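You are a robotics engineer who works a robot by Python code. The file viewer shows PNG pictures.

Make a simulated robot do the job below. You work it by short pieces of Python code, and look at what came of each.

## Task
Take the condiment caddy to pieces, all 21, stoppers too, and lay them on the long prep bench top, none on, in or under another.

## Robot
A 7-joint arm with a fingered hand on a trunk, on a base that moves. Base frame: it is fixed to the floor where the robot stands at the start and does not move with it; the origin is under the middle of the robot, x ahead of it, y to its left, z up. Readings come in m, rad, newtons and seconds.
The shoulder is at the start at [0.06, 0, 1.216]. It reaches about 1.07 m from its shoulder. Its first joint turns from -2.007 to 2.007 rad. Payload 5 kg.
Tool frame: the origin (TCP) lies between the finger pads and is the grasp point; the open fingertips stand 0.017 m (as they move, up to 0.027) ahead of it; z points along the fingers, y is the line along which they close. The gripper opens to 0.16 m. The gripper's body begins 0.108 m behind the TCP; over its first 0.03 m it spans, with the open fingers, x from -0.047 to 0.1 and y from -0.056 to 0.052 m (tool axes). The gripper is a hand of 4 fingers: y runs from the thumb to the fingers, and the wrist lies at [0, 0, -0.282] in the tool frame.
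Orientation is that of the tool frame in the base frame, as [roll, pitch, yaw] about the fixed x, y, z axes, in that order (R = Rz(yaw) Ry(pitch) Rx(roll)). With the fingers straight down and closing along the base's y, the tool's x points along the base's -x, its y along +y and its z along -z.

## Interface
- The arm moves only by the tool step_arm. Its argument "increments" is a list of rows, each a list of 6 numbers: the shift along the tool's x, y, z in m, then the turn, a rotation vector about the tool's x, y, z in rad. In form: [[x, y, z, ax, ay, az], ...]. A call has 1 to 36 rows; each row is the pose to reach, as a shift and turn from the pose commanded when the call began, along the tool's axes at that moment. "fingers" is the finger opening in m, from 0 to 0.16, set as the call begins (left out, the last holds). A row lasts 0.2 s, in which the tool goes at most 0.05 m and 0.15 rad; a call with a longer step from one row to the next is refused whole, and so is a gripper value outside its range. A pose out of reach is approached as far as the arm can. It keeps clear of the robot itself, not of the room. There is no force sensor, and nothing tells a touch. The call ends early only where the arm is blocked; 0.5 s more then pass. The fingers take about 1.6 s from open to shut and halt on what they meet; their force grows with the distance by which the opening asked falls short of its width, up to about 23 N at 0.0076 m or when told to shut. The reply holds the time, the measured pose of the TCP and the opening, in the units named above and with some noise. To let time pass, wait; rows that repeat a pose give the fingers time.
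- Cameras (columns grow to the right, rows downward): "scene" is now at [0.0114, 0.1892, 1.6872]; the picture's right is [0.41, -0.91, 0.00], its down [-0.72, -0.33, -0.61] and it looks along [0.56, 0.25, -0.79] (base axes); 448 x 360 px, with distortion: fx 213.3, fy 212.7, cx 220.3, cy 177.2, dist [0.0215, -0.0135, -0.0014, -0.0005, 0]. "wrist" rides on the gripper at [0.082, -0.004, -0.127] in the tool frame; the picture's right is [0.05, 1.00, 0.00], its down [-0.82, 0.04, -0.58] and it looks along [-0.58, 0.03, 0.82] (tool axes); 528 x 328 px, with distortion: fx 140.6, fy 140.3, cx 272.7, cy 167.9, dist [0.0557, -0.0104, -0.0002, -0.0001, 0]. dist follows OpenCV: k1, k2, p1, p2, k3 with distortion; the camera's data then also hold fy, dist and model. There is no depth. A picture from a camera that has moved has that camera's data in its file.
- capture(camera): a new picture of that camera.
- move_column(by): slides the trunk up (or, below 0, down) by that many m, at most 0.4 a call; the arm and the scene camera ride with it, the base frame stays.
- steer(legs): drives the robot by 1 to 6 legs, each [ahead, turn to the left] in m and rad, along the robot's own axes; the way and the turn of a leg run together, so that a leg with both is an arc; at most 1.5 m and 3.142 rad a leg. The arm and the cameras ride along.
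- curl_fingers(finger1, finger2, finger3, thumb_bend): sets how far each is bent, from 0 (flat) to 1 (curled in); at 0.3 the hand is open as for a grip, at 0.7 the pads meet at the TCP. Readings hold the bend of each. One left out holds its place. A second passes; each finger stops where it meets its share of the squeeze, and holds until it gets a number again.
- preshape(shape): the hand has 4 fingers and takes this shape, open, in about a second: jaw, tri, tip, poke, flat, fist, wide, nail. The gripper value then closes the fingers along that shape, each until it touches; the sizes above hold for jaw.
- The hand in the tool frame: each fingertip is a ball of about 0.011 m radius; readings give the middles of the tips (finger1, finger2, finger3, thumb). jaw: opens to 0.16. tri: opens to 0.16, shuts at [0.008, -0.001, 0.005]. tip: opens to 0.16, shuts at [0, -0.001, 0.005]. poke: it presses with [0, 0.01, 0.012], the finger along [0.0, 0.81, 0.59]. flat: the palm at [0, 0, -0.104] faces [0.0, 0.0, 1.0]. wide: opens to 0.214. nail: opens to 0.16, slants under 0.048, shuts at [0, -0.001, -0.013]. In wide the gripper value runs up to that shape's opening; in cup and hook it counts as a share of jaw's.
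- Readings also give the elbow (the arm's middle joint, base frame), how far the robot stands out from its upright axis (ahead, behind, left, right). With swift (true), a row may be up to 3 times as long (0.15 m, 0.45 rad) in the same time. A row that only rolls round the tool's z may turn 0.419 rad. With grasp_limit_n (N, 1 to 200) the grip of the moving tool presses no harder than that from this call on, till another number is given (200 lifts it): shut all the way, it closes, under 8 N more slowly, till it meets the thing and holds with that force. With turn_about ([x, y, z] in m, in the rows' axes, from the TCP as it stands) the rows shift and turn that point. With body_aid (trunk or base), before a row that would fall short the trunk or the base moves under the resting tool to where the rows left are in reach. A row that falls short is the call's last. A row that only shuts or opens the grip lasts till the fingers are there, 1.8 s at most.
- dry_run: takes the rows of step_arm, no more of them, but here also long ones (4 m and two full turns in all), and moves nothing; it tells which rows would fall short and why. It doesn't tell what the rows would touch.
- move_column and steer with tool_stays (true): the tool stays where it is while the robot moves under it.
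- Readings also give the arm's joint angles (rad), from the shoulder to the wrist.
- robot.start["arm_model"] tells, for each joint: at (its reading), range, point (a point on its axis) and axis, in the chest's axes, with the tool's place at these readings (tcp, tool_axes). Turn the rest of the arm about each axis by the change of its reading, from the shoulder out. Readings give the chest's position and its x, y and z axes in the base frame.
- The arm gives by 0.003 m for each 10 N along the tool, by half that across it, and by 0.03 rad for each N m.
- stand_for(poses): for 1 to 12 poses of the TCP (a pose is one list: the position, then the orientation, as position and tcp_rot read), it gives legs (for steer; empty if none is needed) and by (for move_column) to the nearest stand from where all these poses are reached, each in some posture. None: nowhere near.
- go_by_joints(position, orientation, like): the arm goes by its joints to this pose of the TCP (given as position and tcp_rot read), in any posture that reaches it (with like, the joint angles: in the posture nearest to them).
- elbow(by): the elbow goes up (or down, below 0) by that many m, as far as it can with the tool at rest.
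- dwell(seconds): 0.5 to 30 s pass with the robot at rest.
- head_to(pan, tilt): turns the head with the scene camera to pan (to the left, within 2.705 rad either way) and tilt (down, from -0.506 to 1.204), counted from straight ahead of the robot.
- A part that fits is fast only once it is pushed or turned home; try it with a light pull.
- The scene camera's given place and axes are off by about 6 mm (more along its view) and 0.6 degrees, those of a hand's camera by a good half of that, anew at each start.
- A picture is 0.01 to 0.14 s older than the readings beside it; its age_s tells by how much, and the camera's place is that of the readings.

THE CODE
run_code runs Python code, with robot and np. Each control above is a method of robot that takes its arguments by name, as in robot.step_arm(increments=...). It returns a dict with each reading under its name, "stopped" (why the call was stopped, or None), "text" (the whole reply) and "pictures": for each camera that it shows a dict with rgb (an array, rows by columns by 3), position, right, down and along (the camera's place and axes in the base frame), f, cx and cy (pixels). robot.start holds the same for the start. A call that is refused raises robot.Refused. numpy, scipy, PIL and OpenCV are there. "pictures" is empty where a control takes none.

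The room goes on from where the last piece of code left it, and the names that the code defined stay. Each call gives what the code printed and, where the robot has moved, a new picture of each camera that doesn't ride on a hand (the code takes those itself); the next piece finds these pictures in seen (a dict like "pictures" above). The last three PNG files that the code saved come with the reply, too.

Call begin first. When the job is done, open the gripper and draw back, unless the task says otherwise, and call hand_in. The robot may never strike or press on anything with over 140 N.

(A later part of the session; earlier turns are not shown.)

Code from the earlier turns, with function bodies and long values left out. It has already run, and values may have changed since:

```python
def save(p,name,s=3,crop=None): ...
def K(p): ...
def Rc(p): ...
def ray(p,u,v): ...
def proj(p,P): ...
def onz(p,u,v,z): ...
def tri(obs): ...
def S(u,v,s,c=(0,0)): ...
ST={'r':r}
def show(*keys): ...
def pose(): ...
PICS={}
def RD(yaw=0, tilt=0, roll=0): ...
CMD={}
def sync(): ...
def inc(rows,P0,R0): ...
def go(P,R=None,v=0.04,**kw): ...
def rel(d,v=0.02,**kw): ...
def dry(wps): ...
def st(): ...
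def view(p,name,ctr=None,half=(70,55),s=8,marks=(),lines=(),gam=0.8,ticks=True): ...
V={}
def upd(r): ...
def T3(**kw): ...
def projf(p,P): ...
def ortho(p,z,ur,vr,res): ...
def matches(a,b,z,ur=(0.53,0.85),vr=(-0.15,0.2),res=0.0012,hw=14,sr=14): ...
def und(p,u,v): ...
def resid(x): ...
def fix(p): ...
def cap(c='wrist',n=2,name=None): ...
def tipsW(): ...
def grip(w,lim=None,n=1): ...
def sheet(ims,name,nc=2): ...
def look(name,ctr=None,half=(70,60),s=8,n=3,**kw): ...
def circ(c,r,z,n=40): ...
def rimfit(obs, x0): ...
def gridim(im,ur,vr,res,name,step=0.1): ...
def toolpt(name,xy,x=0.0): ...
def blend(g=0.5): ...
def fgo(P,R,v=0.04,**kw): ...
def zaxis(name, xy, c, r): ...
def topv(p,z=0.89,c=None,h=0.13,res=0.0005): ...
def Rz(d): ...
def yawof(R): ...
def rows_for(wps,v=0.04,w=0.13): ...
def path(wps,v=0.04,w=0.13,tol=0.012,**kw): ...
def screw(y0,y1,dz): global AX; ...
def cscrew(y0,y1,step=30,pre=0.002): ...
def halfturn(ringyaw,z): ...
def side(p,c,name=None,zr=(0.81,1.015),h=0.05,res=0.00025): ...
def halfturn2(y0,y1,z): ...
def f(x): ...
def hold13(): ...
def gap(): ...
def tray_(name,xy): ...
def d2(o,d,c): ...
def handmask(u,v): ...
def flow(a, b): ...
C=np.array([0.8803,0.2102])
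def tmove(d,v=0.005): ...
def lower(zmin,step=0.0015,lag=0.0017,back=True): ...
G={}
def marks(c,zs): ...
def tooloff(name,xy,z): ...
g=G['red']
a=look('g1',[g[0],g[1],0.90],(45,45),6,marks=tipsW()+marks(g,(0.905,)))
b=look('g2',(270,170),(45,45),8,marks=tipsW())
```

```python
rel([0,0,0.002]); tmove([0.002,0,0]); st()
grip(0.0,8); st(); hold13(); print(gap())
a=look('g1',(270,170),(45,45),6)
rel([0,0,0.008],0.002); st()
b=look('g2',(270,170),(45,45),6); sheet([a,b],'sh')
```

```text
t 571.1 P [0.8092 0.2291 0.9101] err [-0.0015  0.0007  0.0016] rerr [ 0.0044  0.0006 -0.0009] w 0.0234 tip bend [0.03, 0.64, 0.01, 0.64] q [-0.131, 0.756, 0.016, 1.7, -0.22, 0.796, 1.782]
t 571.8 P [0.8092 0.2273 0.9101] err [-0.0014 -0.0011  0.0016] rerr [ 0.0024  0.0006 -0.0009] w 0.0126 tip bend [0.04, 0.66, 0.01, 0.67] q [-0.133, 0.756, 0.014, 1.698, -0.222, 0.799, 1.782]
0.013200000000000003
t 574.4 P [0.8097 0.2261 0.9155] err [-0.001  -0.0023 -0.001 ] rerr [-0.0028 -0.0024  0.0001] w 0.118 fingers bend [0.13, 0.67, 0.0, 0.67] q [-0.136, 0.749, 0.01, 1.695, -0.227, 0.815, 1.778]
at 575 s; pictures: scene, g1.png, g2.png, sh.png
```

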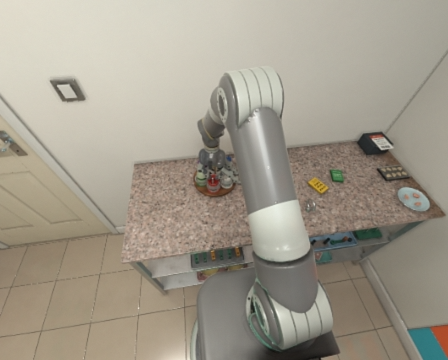

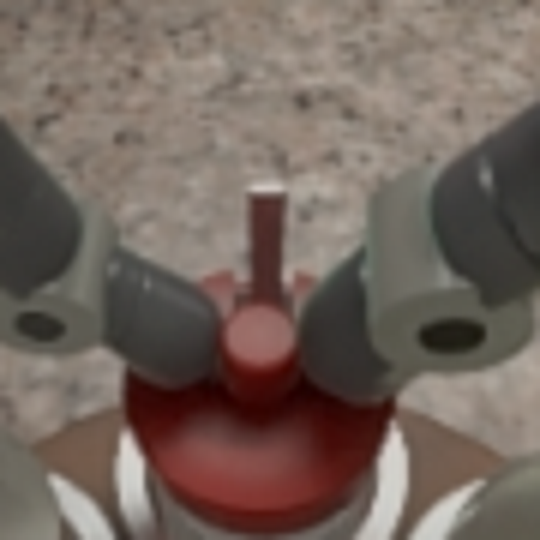

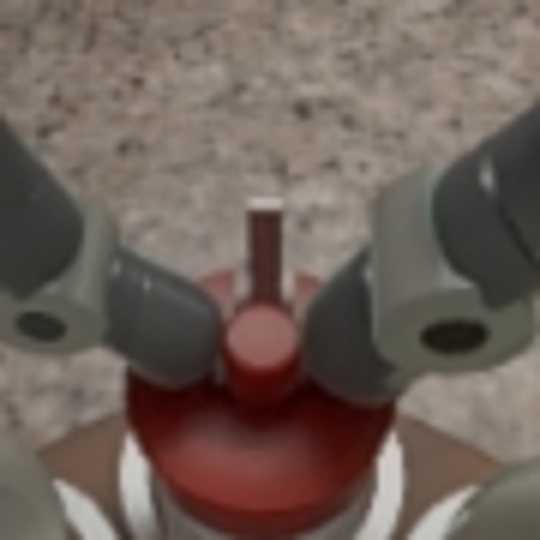

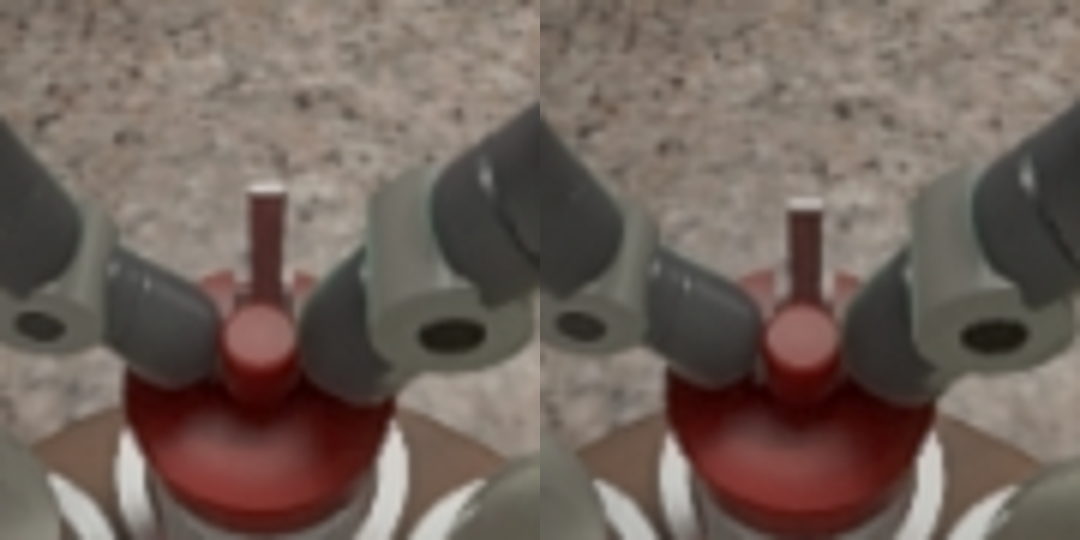

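```python
rel([0,0,0.015],0.004); st()
a=look('g1',(270,160),(45,55),6)
rel([0,0,0.04],0.006); st()
b=look('g2',(270,160),(45,55),6); sheet([a,b],'sh')
```

```text
t 576.1 P [0.8081 0.2281 0.9302] err [-0.0025 -0.0003 -0.0013] rerr [-0.0028 -0.0024  0.0001] w 0.1165 fingers bend [0.14, 0.67, 0.0, 0.67] q [-0.14, 0.721, 0.007, 1.698, -0.23, 0.845, 1.77]
t 578.4 P [0.81   0.2268 0.971 ] err [-0.0007 -0.0016 -0.0005] rerr [-0.0028 -0.0024  0.0001] w 0.1165 fingers bend [0.14, 0.67, 0.0, 0.67] q [-0.145, 0.653, 0.0, 1.693, -0.25, 0.93, 1.74]
at 579 s; pictures: scene, g1.png, g2.png, sh.png
```

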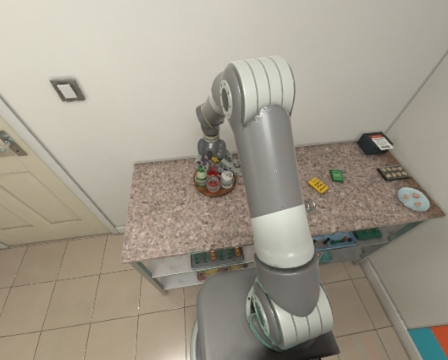

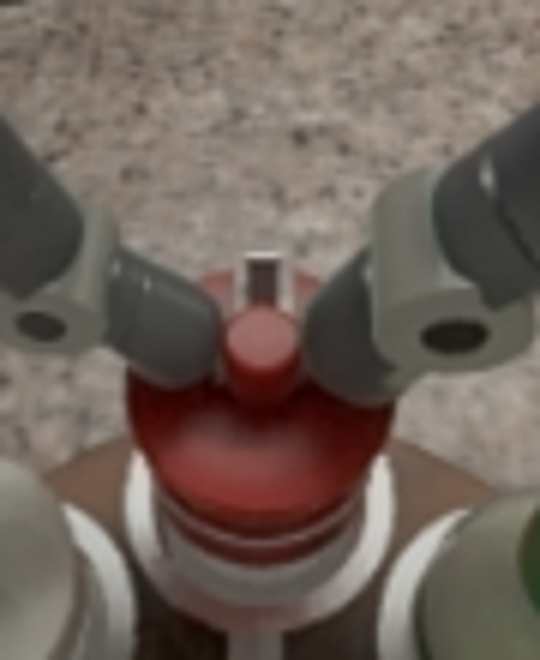

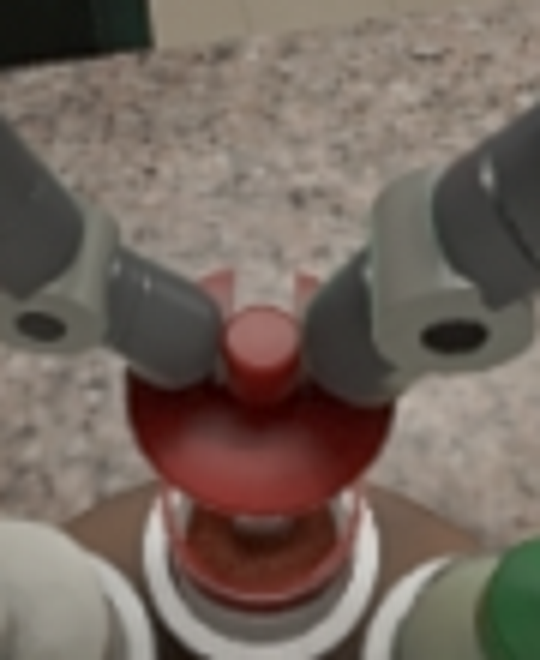

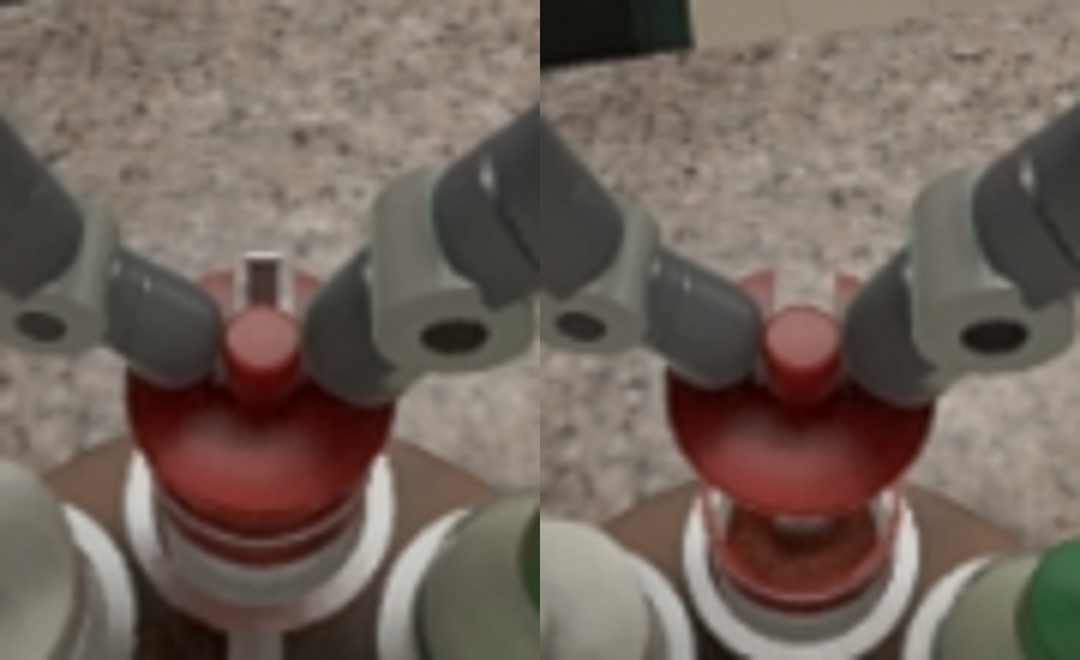

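```python
def place(xy,yaw,z0,zmin,w1,zc=1.0,up=0.06,tag='pl',step=0.0015):
    path([([*CMD['P'][:2],max(zc,CMD['P'][2])],None,0.02),([xy[0],xy[1],zc],RD(yaw),0.03),([xy[0],xy[1],z0+0.02],RD(yaw),0.03)]); blend()
    fgo([xy[0],xy[1],z0],RD(yaw),0.01)
    a=look('tmp',(270,160),(60,60),4,n=1)
    ok=lower(zmin,step)
    if not ok: raise RuntimeError('no touchdown')
    g0=gap(); grip(g0+0.008); grip(w1)
    b=look('tmp',(270,160),(60,60),4,n=1)
    rel([0,0,up],0.012); blend()
    c=look('tmp',(270,130),(60,60),4,n=1); sheet([a,b,c],tag,3)
place((0.84,0.43),-150,0.838,0.817,0.03)
```

```text
touch [(0.8368, -0.4), (0.8354, 0.0), (0.8339, 1.6)] contact z 0.835829455989107
at 592 s; pictures: scene, tmp.png, pl.png
```

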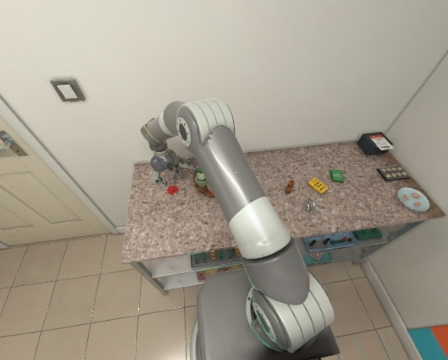

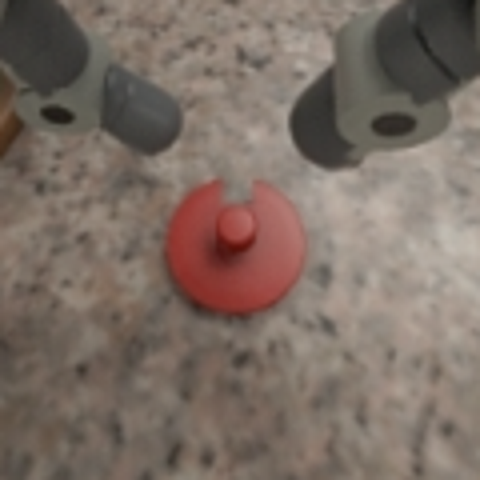

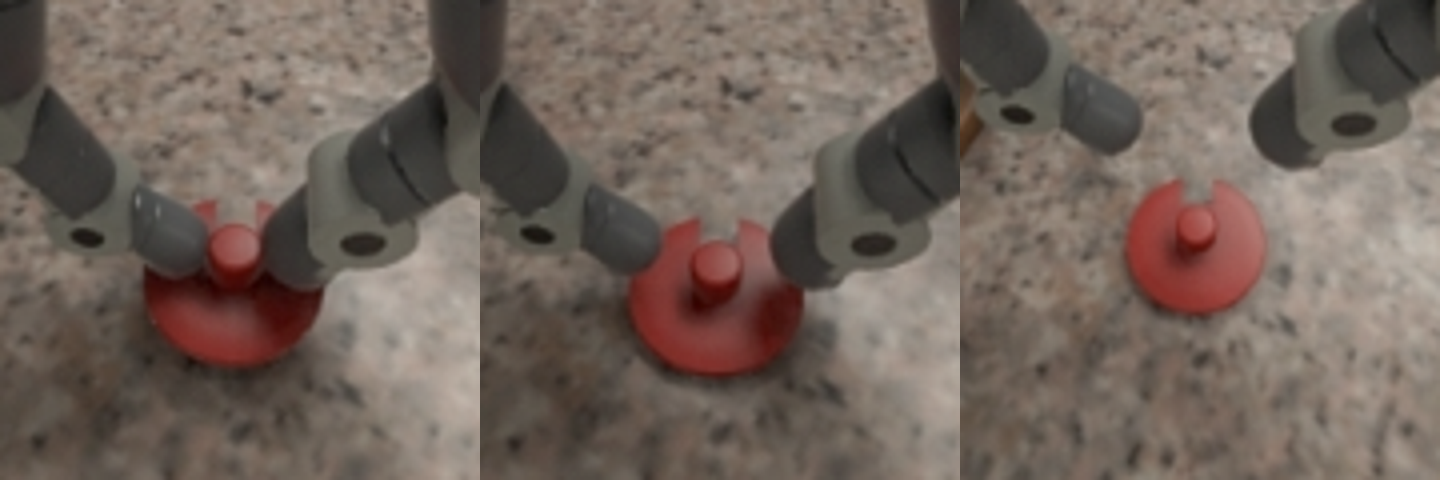

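```python
def handpts(w,spare=(0.0,0.16)):
    D=(w-0.04)/2; pts=[]
    def seg(a,b,ra,rb,tag):
        for t in np.linspace(0,1,7): pts.append((*(np.array(a)*(1-t)+np.array(b)*t),ra*(1-t)+rb*t,tag))
    f=[(0,.04,-.11),(0,.057+.5*D,-.049),(0,.0457+.85*D,-.011),(0,.031+D,.0065)]
    t=[(0,-.04,-.11),(0,-.060-.5*D,-.052),(0,-.041-.85*D,-.016),(0,-.033-D,.004)]
    for L,rs,tag in ((f,(.016,.015,.012,.011),2),(t,(.02,.018,.014,.012),4)):
        for i in range(3): seg(L[i],L[i+1],rs[i],rs[i+1],tag)
    for x,tag in ((.03,1),(-.03,3)):
        for tip in ((.125,-.015),(.107,-.001)):
            mid=(x,.04+.55*(tip[0]-.04)+.003,-.11+.5*(tip[1]+.11))
            seg((x,.04,-.11),mid,.016,.015,tag); seg(mid,(x,*tip),.015,.012,tag)
    pts+=[(0,0,-.16,.056,5),(.085,0,-.135,.025,6),(0,0,-.23,.05,5),(0,0,-.29,.07,5)]
    return np.array(pts)
OB={}
def clear(P,R,w,skip=(),n=3,pr=True):
    h=handpts(w); X=np.array(P)+h[:,:3]@R.T; out=[]
    for k,(c,r,zt) in OB.items():
        if k in skip: continue
        dr=np.linalg.norm(X[:,:2]-np.array(c[:2]),axis=1)-r; dz=X[:,2]-zt
        d=np.where((dr>0)&(dz>0),np.hypot(dr,dz),np.maximum(dr,dz))-h[:,3]; i=d.argmin(); out.append((round(float(d[i]),4),k,int(h[i,4])))
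    d=1.045-X[:,0]-h[:,3]; out.append((round(float(d.min()),4),'wall',int(h[d.argmin(),4])))
    out.sort()
    if pr: print('clear',out[:n])
    return out[0][0]
def bestyaw(P,w,skip=(),ys=range(-200,50,10)):
    s=[(min(clear(P,RD(y),w,skip,pr=False),0.03),-abs(y+60),y) for y in ys]; s.sort(reverse=True); print('yaw',s[0]); return s[0][2]
OB['ring']=((0.64,-0.20),0.03,0.878);OB['sleeve']=((0.75,-0.14),0.013,0.886);OB['redlid']=((0.84,0.43),0.027,0.828)
OB['pack1']=((0.76,-0.297),0.052,0.825);OB['pack2']=((0.81,-0.42),0.05,0.83)
OB['tray']=(C,0.11,0.82);OB['rack']=(C,0.104,0.853);OB['rod']=(C,0.004,0.941)
rel([0,0,0.12],0.03)
fgo([0.84,0.27,1.02],RD(-50),fingers=0.12); look('m2',[C[0],C[1],0.89],(85,70),7)
fgo([0.84,0.15,1.02],RD(30)); look('m1',[C[0],C[1],0.89],(85,70),7)
```

```text
at 600 s; pictures: scene, m2.png, m1.png
```

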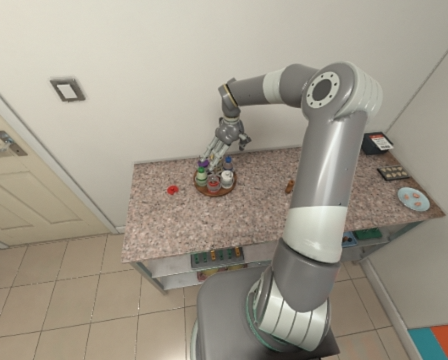

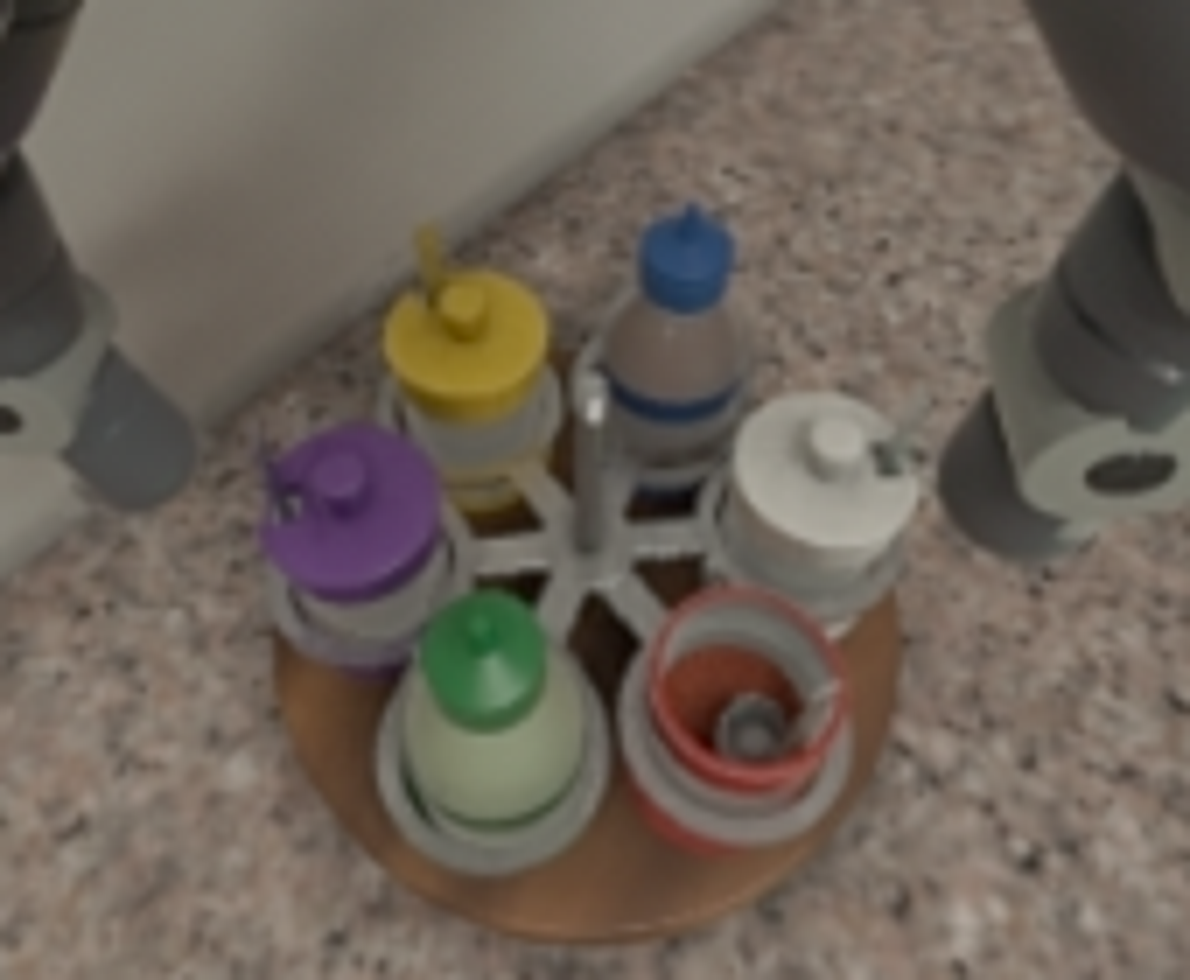

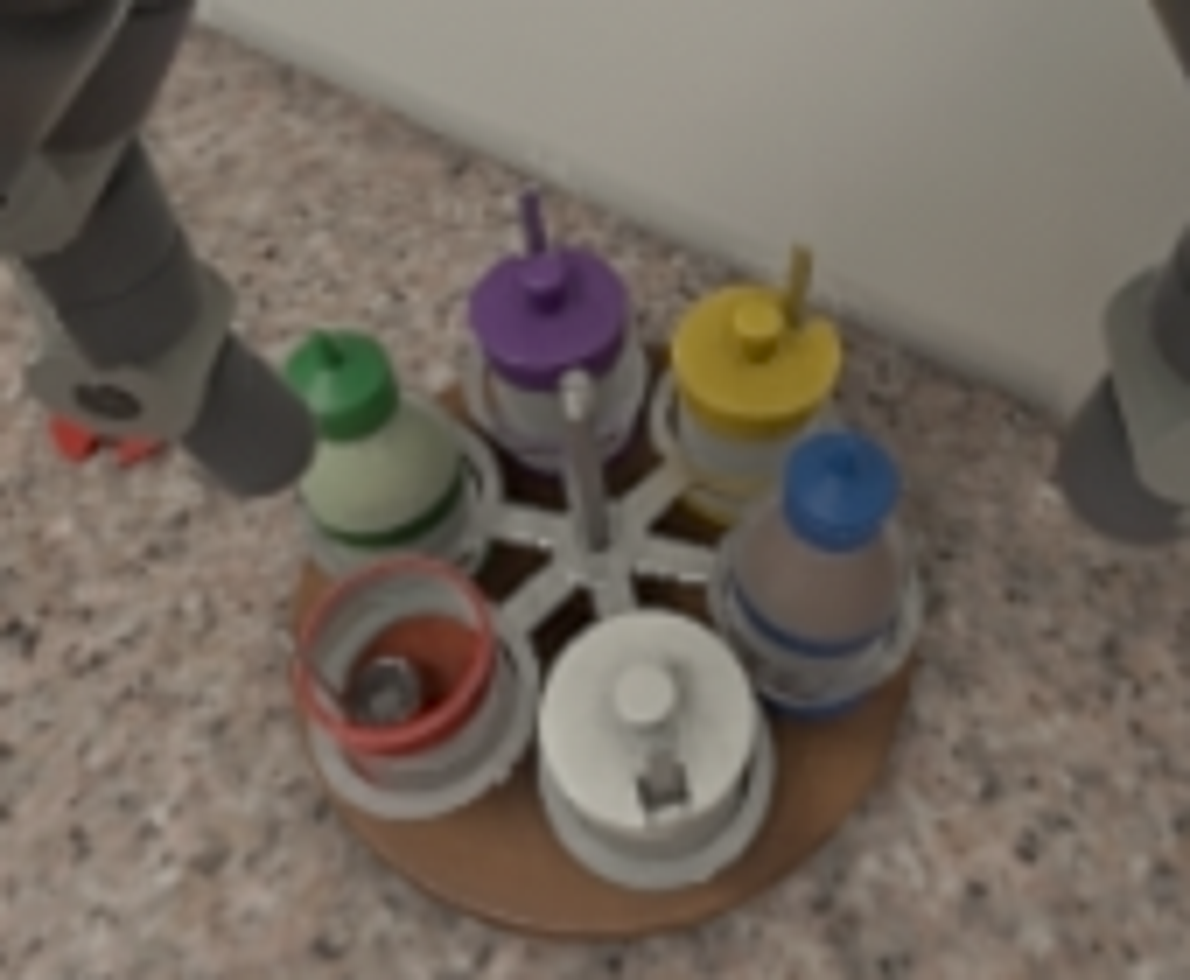

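```python
for k,a,b in [('white',(644,690),(834,437)),('yellow',(757,318),(462,297)),('purple',(543,270),(337,468)),('green',(321,337),(481,617)),('blue',(848,452),(692,207)),('rod',(574,380),(592,377))]:
    G[k],e=T3(m1=a,m2=b); print(k,G[k],e)
print('bowl',T3(m1=(385,690),m2=(752,730)))
G['red']=np.array([0.8115,0.228,0.905])
def az(k): return np.degrees(np.arctan2(*(G[k][:2]-G['rod'][:2])[::-1]))
def setob():
    for k in ('red','white','yellow','purple'):
        OB[k]=(G[k][:2],0.027,0.891); a=np.radians(az(k)); OB[k+'sp']=(G[k][:2]+0.021*np.array([np.cos(a),np.sin(a)]),0.004,0.925)
        if k!='red': OB[k+'knob']=(G[k][:2],0.007,0.906)
    for k in ('green','blue'):
        OB[k]=(G[k][:2],0.025,0.885);OB[k+'cap']=(G[k][:2],0.016,0.924);OB[k+'noz']=(G[k][:2],0.004,0.941)
setob()
for k in ('white','yellow','purple'):
    print(k,az(k))
    for y in (az(k),az(k)-180,az(k)+180):
        if -240<y<65: print(' ',y,end=' ');clear([*G[k][:2],0.909],RD(y),0.024,skip=(k,k+'knob'))
```

```text
white [0.8322 0.1579 0.9068] [0.0009 0.0009]
yellow [0.9487 0.1921 0.9081] [0.0002 0.0002]
purple [0.9296 0.2609 0.9077] [0.0003 0.0003]
green [0.8563 0.2743 0.9414] [0.0006 0.0006]
blue [0.8997 0.141  0.9407] [0.0004 0.0004]
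rod [0.8802 0.209  0.9427] [0.0001 0.0001]
bowl (array([0.8035, 0.2282, 0.8677]), array([0.0009, 0.0009]))
white -133.1722149760939
  -133.1722149760939 clear [(0.008, 'bluecap', 1), (0.0101, 'bluenoz', 1), (0.0161, 'whitesp', 2)]
  46.8277850239061 clear [(-0.0001, 'redsp', 3), (0.0111, 'bluecap', 4), (0.0138, 'red', 3)]
yellow -13.866669568514752
  -13.866669568514752 clear [(0.0016, 'purplesp', 1), (0.0124, 'bluecap', 4), (0.0142, 'purple', 1)]
  -193.86666956851474 clear [(-0.0112, 'wall', 6), (0.0077, 'bluecap', 3), (0.0099, 'bluenoz', 3)]
purple 46.401000735531184
  46.401000735531184 clear [(0.008, 'greencap', 1), (0.0106, 'greennoz', 1), (0.0161, 'purplesp', 2)]
  -133.59899926446883 clear [(-0.0078, 'wall', 1), (0.0021, 'yellowsp', 3), (0.015, 'yellow', 3)]
at 600 s; pictures: none, as the robot has not moved
```

```python
def lid_approach(k,yaw):
    g=G[k]
    fgo([*CMD['P'][:2],max(1.0,CMD['P'][2])],CMD['R'],0.03)
    fgo([g[0],g[1],1.0],RD(yaw),fingers=0.03); fgo([g[0],g[1],0.94],RD(yaw),0.02); fgo([g[0],g[1],0.918],RD(yaw),0.01); st()
    P,R=pose()
    look('g2',(270,170),(45,45),8,marks=[CMD['P']+CMD['R']@np.array([0,-0.0005,CMD['P'][2]-0.9065])])
lid_approach('white',-133)
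```

```text
t 607.9 P [0.8328 0.1578 0.9183] err [ 0.0003 -0.      0.0001] rerr [-0.0004 -0.      0.003 ] w 0.031 tip bend [0.02, 0.63, 0.01, 0.62] q [0.143, 0.785, 0.223, 1.634, -0.461, 0.871, 0.719]
at 608 s; pictures: scene, g2.png
```

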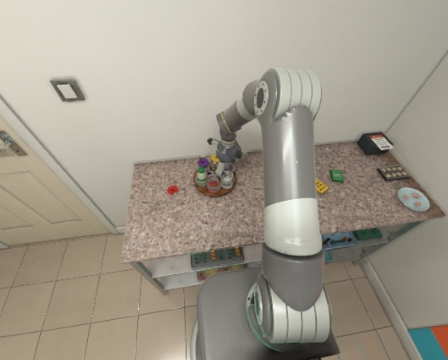

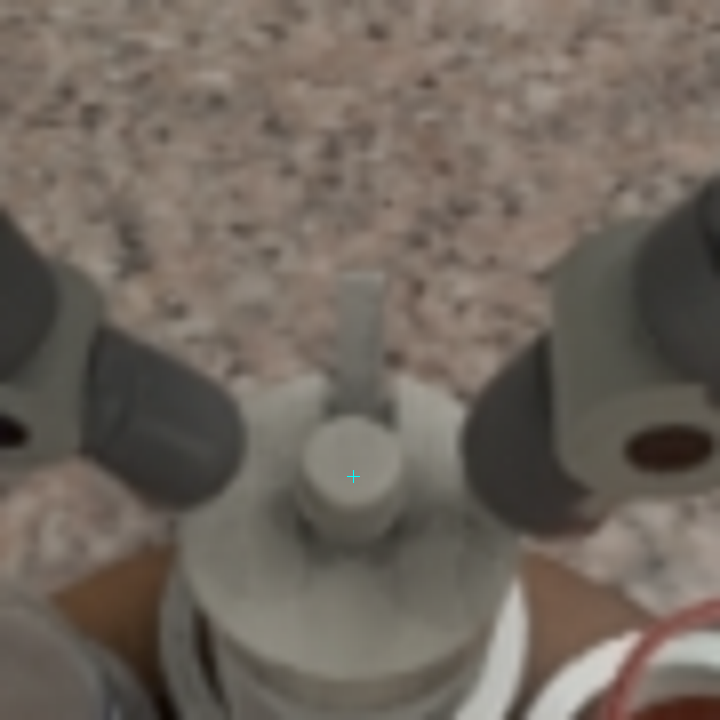

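```python
def lid_take(k,xy):
    o,X=tooloff('g2',xy,0.9065); print(o); G[k][:2]=X[:2]
    tmove([0.85*o[0],o[1]+0.0005,0]); grip(0.024); go([*CMD['P'][:2],0.9095],None,0.003); st()
    grip(0.0,8); hold13(); print(gap())
    a=look('tmp',(270,160),(45,55),5,n=1)
    rel([0,0,0.008],0.002); rel([0,0,0.055],0.005); print(gap())
    b=look('tmp',(270,160),(45,55),5,n=1); sheet([a,b],'sh')
    OB.pop(k+'knob',None)
    return 0.009<gap()<0.017
def place2(name,xy,z0,zmin,w1,r,zt,ys=range(-200,50,10),**kw):
    y=bestyaw([*xy,zmin+0.004],w1,ys=ys); c=clear([*xy,zmin+0.004],RD(y),w1)
    assert c>0.01
    t=dry([([*xy,1.0],RD(max(y,yawof(CMD['R'])-150) if y<yawof(CMD['R']) else min(y,yawof(CMD['R'])+150)))]); 
    place(xy,y,z0,zmin,w1,**kw); OB[name]=(xy,r,zt)
if lid_take('white',(353,460)): place2('whitelid',(0.76,0.44),0.834,0.817,0.03,0.027,0.828)
```

```text
[-0.0028 -0.0005  0.012 ]
t 611.0 P [0.8309 0.1545 0.9105] err [-0.     -0.0015  0.001 ] rerr [-0.0004 -0.      0.003 ] w 0.0243 tip bend [0.02, 0.64, 0.02, 0.63] q [0.145, 0.798, 0.22, 1.641, -0.457, 0.85, 0.723]
0.011799999999999998
0.011799999999999998
yaw (0.03, -30, -30)
clear [(0.0358, 'redlid', 2), (0.1132, 'rack', 4), (0.116, 'tray', 4)]
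touch [(0.833, 0.4), (0.8315, 0.2), (0.83, 1.2), (0.8285, 0.9), (0.827, 1.4), (0.8255, 1.5), (0.824, 1.1), (0.8225, 1.3), (0.821, 1.5), (0.8195, 1.8)] contact z 0.8212686975495465
at 640 s; pictures: scene, sh.png, tmp.png, pl.png
```

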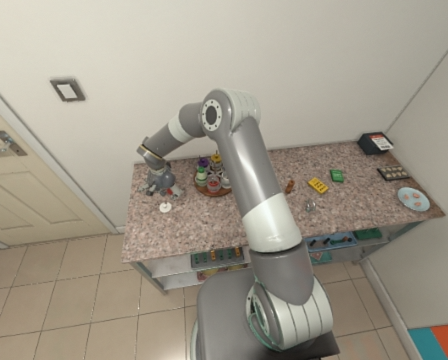

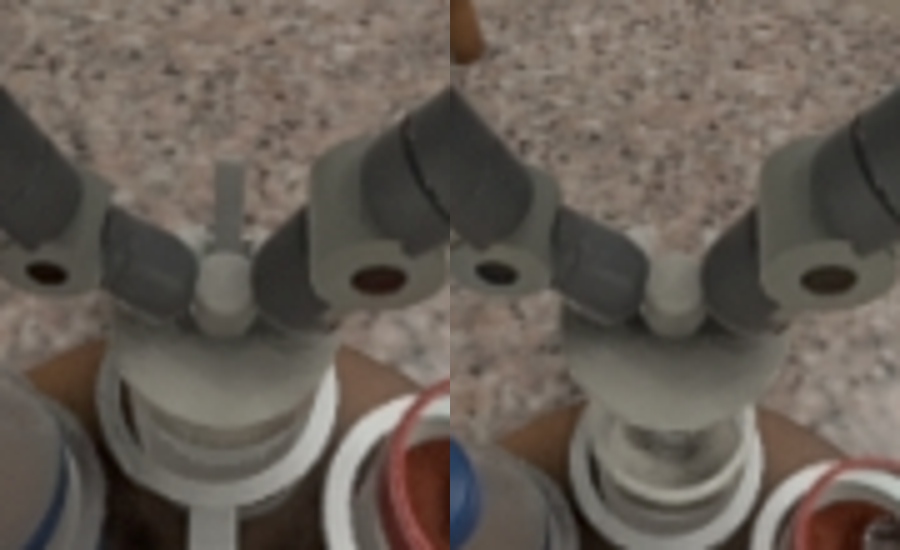

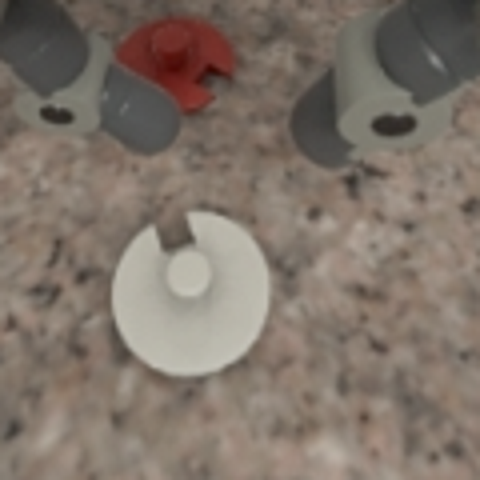

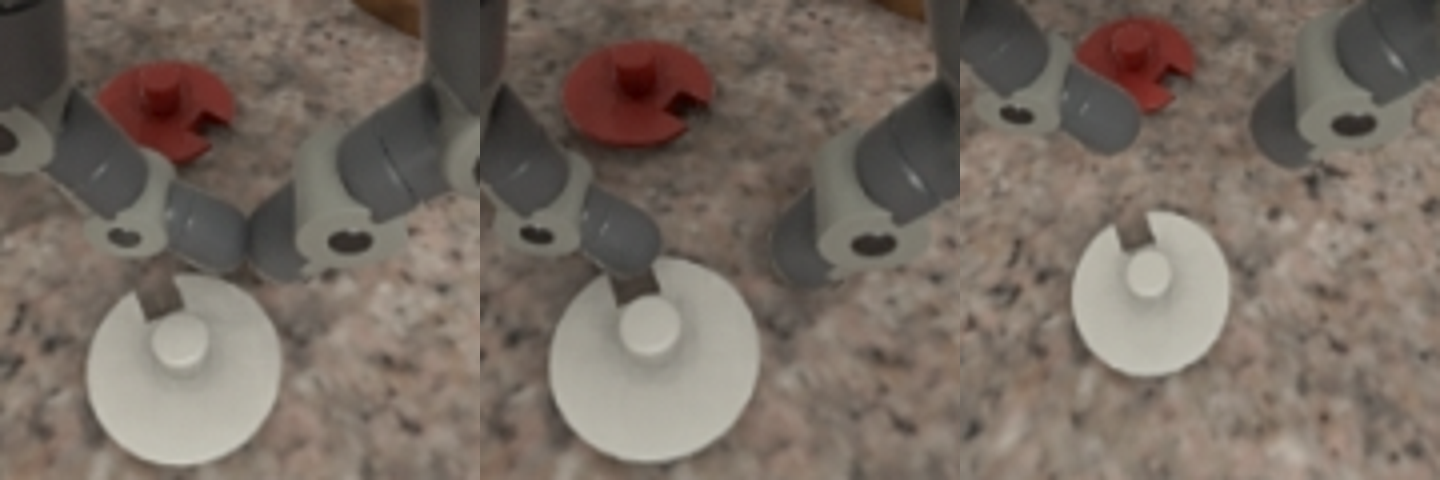

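```python
X=onz(*V['tmp'](191,293),0.81); print(X); OB['whitelid']=(X[:2],0.027,0.828)
def lid_approach(k,yaw):
    g=G[k]; R=RD(yaw,0,-2.5)
    fgo([*CMD['P'][:2],max(1.0,CMD['P'][2])],CMD['R'],0.03)
    fgo([g[0],g[1],1.0],R,fingers=0.03); fgo([g[0],g[1],0.94],R,0.02); fgo([g[0],g[1],0.918],R,0.01); st()
    look('g2',(270,170),(45,45),8,marks=[CMD['P']+CMD['R']@np.array([0,-0.0005,CMD['P'][2]-0.9065])])
lid_approach('purple',44)
```

```text
[0.7429 0.4656 0.81  ]
t 645.9 P [0.9274 0.2595 0.917 ] err [-0.0011 -0.0007 -0.0005] rerr [-0.0021 -0.      0.0009] w 0.0284 tip bend [0.01, 0.62, 0.01, 0.63] q [0.199, 1.154, 0.7, 1.105, -1.04, 1.328, -2.229]
at 646 s; pictures: scene, g2.png
```

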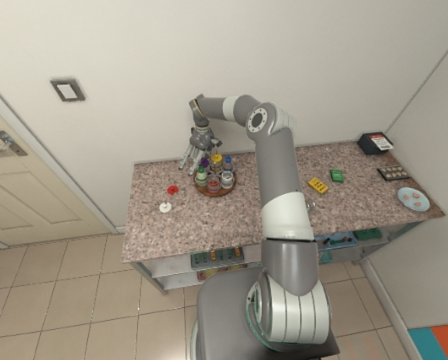

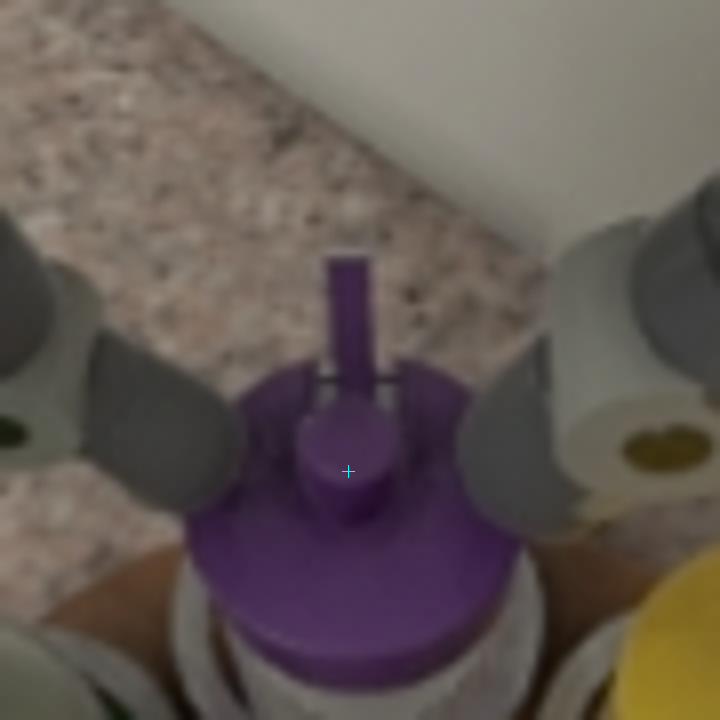

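```python
def lid_down(k,xy):
    o,X=tooloff('g2',xy,0.9075); print(o)
    tmove([0.85*o[0],o[1]+0.0003,0]); grip(0.024)
    for z in (0.912,0.910,0.9085,0.907):
        go([*CMD['P'][:2],z],None,0.003); print(z,pose()[0][2]-z,ST['r']['joint angles'])
    look('g2',(270,170),(45,45),8,marks=[pose()[0]+pose()[1]@np.array([0,-0.0005,0.002])]+tipsW())
lid_down('purple',(350,440))
```

```text
[-0.0059 -0.0009  0.0097]
0.912 -0.00040000000000006697 [0.185, 1.173, 0.695, 1.075, -1.042, 1.335, -2.238]
0.91 -0.0013000000000000789 [0.185, 1.176, 0.693, 1.073, -1.042, 1.332, -2.236]
0.9085 -9.999999999998899e-05 [0.183, 1.178, 0.693, 1.073, -1.042, 1.33, -2.236]
0.907 0.0010999999999999899 [0.183, 1.175, 0.691, 1.08, -1.042, 1.321, -2.225]
at 651 s; pictures: scene, g2.png
```

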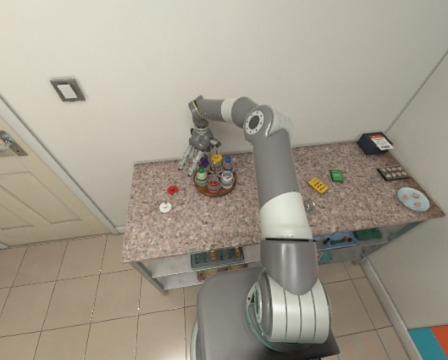

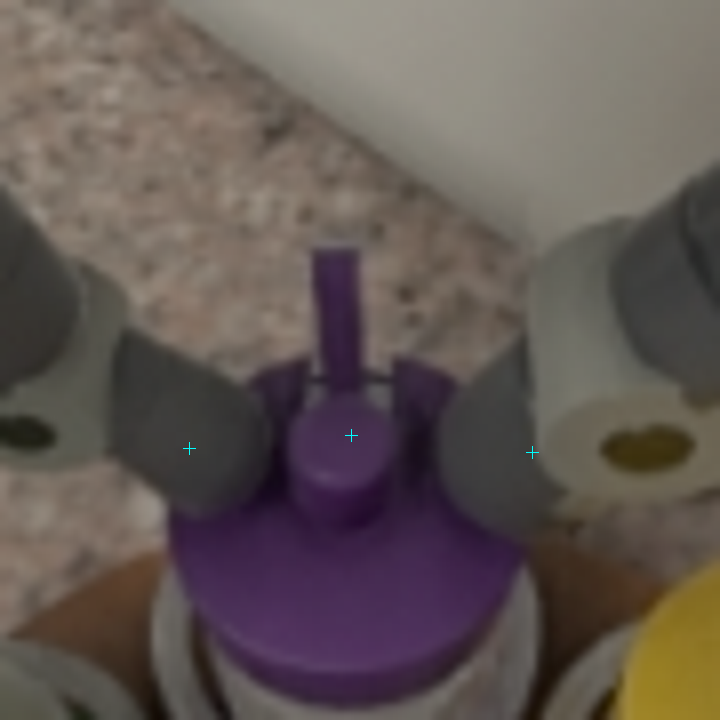

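```python
def lid_pinch(d):
    rel([0,0,0.002]); tmove(d); rel([0,0,-0.0015])
    grip(0.0,5); st(); hold13(); print(gap())
    a=look('tmp',(270,170),(35,35),8,n=2)
    rel([0,0,0.005],0.002); gs=[]
    b=look('tmp',(270,170),(35,35),8,n=2)
    for i in range(4): upd(robot.dwell(seconds=3)); gs.append(gap())
    c=look('tmp',(270,170),(35,35),8,n=2); print(np.array(gs)); sheet([a,b,c],'sh',3)
lid_pinch([0.001,0.0012,0])
```

```text
t 653.0 P [0.9316 0.2634 0.909 ] err [ 0.0006 -0.      0.0014] rerr [ 0.0019 -0.0001  0.0019] w 0.018 tip bend [0.03, 0.66, 0.02, 0.65] q [0.187, 1.171, 0.693, 1.089, -1.04, 1.319, -2.225]
0.020499999999999997
[0.0205 0.0205 0.0205 0.0205]
at 669 s; pictures: scene, tmp.png, sh.png
```

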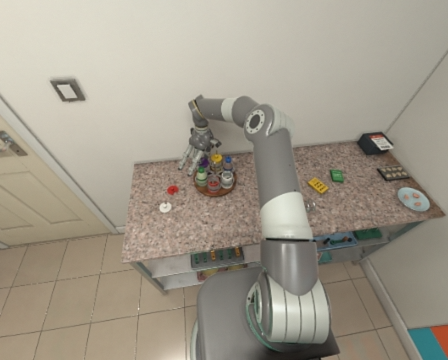

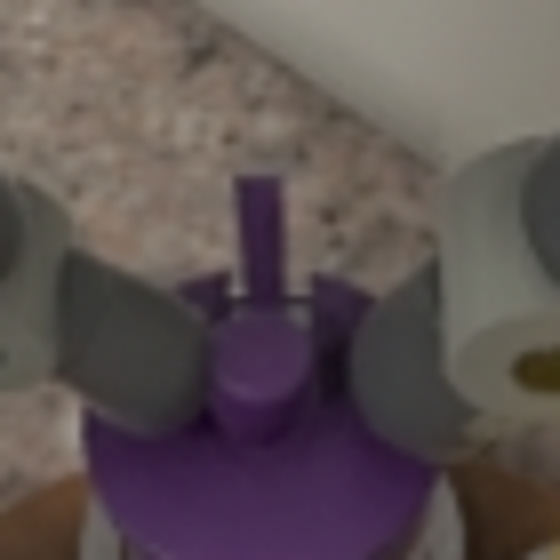

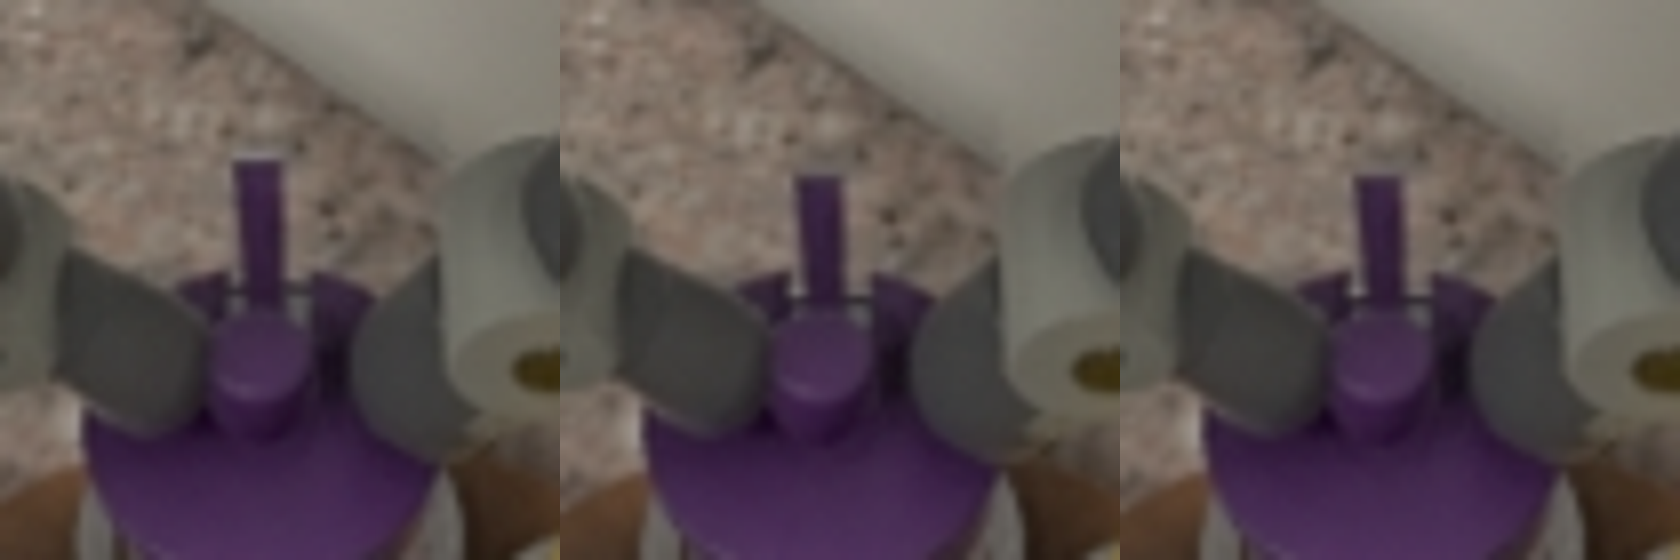

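```python
rel([0,0,0.045],0.006); print(gap()); a=look('tmp',(270,160),(45,55),6,n=1); OB.pop('purpleknob')
def carry(wps,g0,tol=0.003):
    for wp in wps:
        path([wp],0.035); 
        if abs(gap()-g0)>tol: raise RuntimeError('grip changed %.4f'%gap())
    blend()
def setdown(name,z0,zmin,w1,r,zt,up=0.06,step=0.0015):
    fgo([*CMD['P'][:2],z0],CMD['R'],0.01)
    a=look('tmp',(270,160),(60,60),4,n=1)
    if not lower(zmin,step): raise RuntimeError('no touchdown')
    g0=gap(); grip(g0+0.008); grip(w1)
    b=look('tmp',(270,160),(60,60),4,n=1); OB[name]=(CMD['P'][:2].copy(),r,zt)
    rel([0,0,up],0.012); blend()
    c=look('tmp',(270,130),(60,60),4,n=1); sheet([a,b,c],'pl',3)
xy=[0.925,0.40]
print(dry([([*xy,0.96],RD(20,0,-2.5)),([*xy,0.82],RD(20,0,-2.5))])); clear([*xy,0.822],RD(20),0.035)
```

```text
0.020499999999999997
every row is in reach
fingertips at the last pose, as now bent (base frame): [[0.59, 0.8, 0.841], [0.685, 0.742, 0.814], [0.634, 0.841, 0.841], [0.714, 0.711, 0.814]]
clear [(0.0196, 'redlid', 1), (0.032, 'rack', 4), (0.0403, 'purple', 4)]
at 671 s; pictures: scene, tmp.png
```

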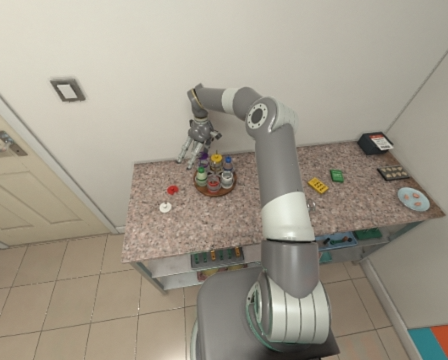

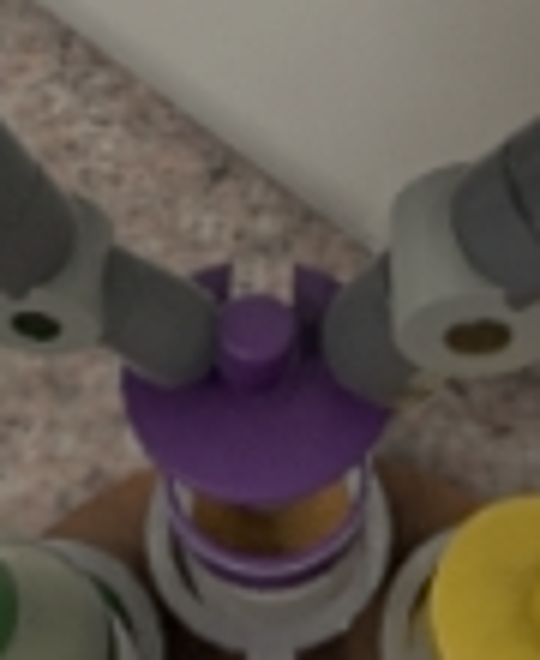

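```python
g0=gap(); R=RD(20,0,-2.5)
carry([([*CMD['P'][:2],0.968],None),([*xy,0.965],R),([*xy,0.85],R)],g0)
setdown('purplelid',0.834,0.817,0.034,0.027,0.828)
```

```text
touch [(0.8326, -0.1), (0.8312, -0.8), (0.8297, -0.3), (0.8282, -0.4), (0.8267, -0.9), (0.8252, 0.2), (0.8237, 1.5)] contact z 0.8261122535346828
at 687 s; pictures: scene, tmp.png, pl.png
```

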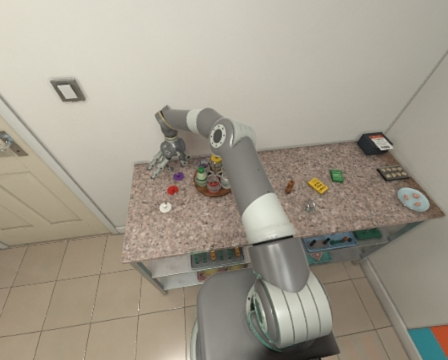

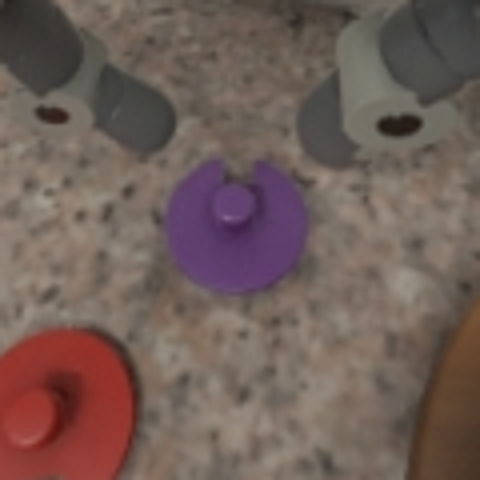

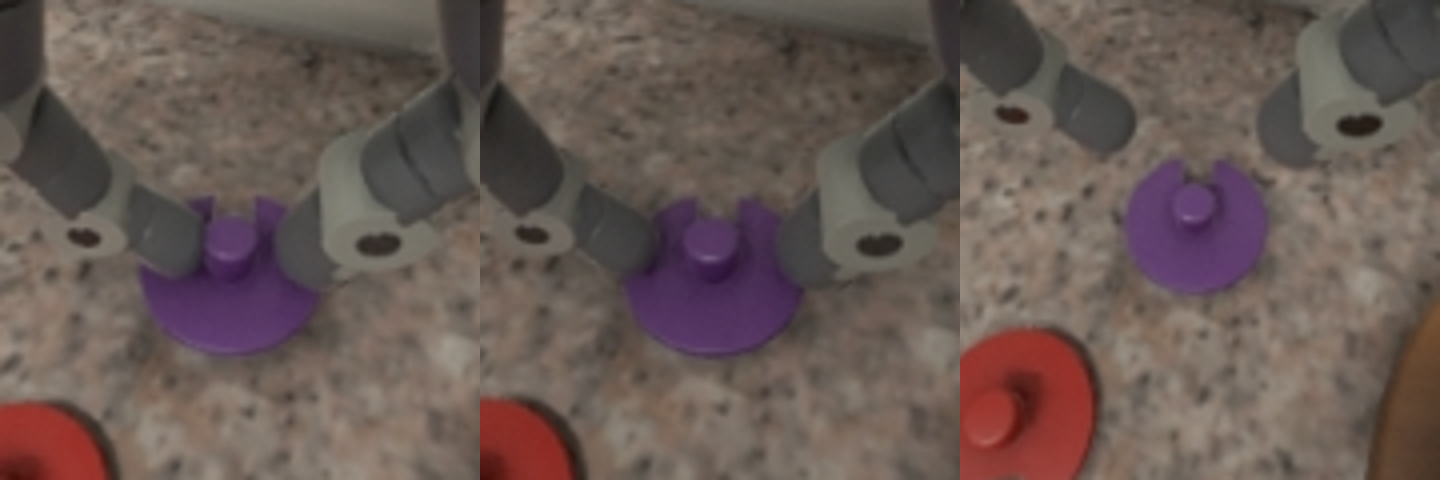

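```python
for y in (-14,-20,-26): clear([*G['yellow'][:2],0.909],RD(y),0.024,skip=('yellow','yellowknob'))
G['yellow'][0]+=0.002
lid_approach('yellow',-20)
```

```text
clear [(0.0016, 'purplesp', 1), (0.0124, 'bluecap', 4), (0.0143, 'purple', 1)]
clear [(0.0039, 'purplesp', 1), (0.0092, 'bluecap', 4), (0.0132, 'bluenoz', 4)]
clear [(0.0025, 'wall', 3), (0.0067, 'bluecap', 4), (0.0089, 'purplesp', 1)]
t 692.3 P [0.9501 0.1948 0.9188] err [-0.0003  0.0014  0.0004] rerr [-0.0007  0.0008 -0.0011] w 0.0291 tip bend [0.02, 0.63, 0.01, 0.63] q [0.243, 1.115, 0.579, 1.105, -0.892, 1.234, -1.236]
at 693 s; pictures: scene, g2.png
```

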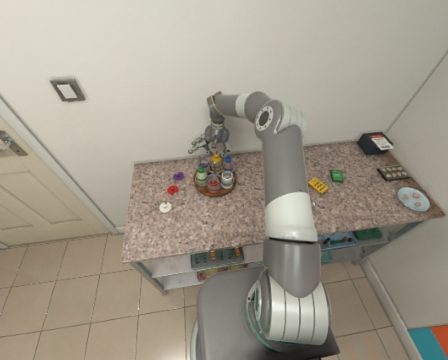

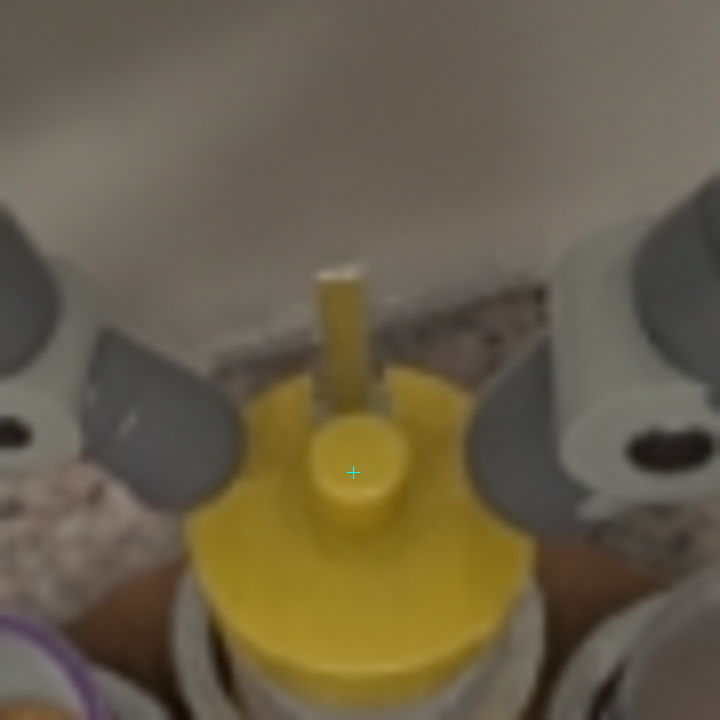

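```python
lid_down('yellow',(358,458))
```

```text
[-0.0022 -0.0026  0.0107]
0.912 0.0004999999999999449 [0.244, 1.124, 0.576, 1.098, -0.892, 1.229, -1.239]
0.91 0.0 [0.244, 1.127, 0.574, 1.098, -0.892, 1.225, -1.237]
0.9085 0.0007000000000000339 [0.246, 1.129, 0.574, 1.098, -0.892, 1.223, -1.237]
0.907 0.0016999999999999238 [0.244, 1.133, 0.574, 1.096, -0.892, 1.222, -1.237]
at 698 s; pictures: scene, g2.png
```

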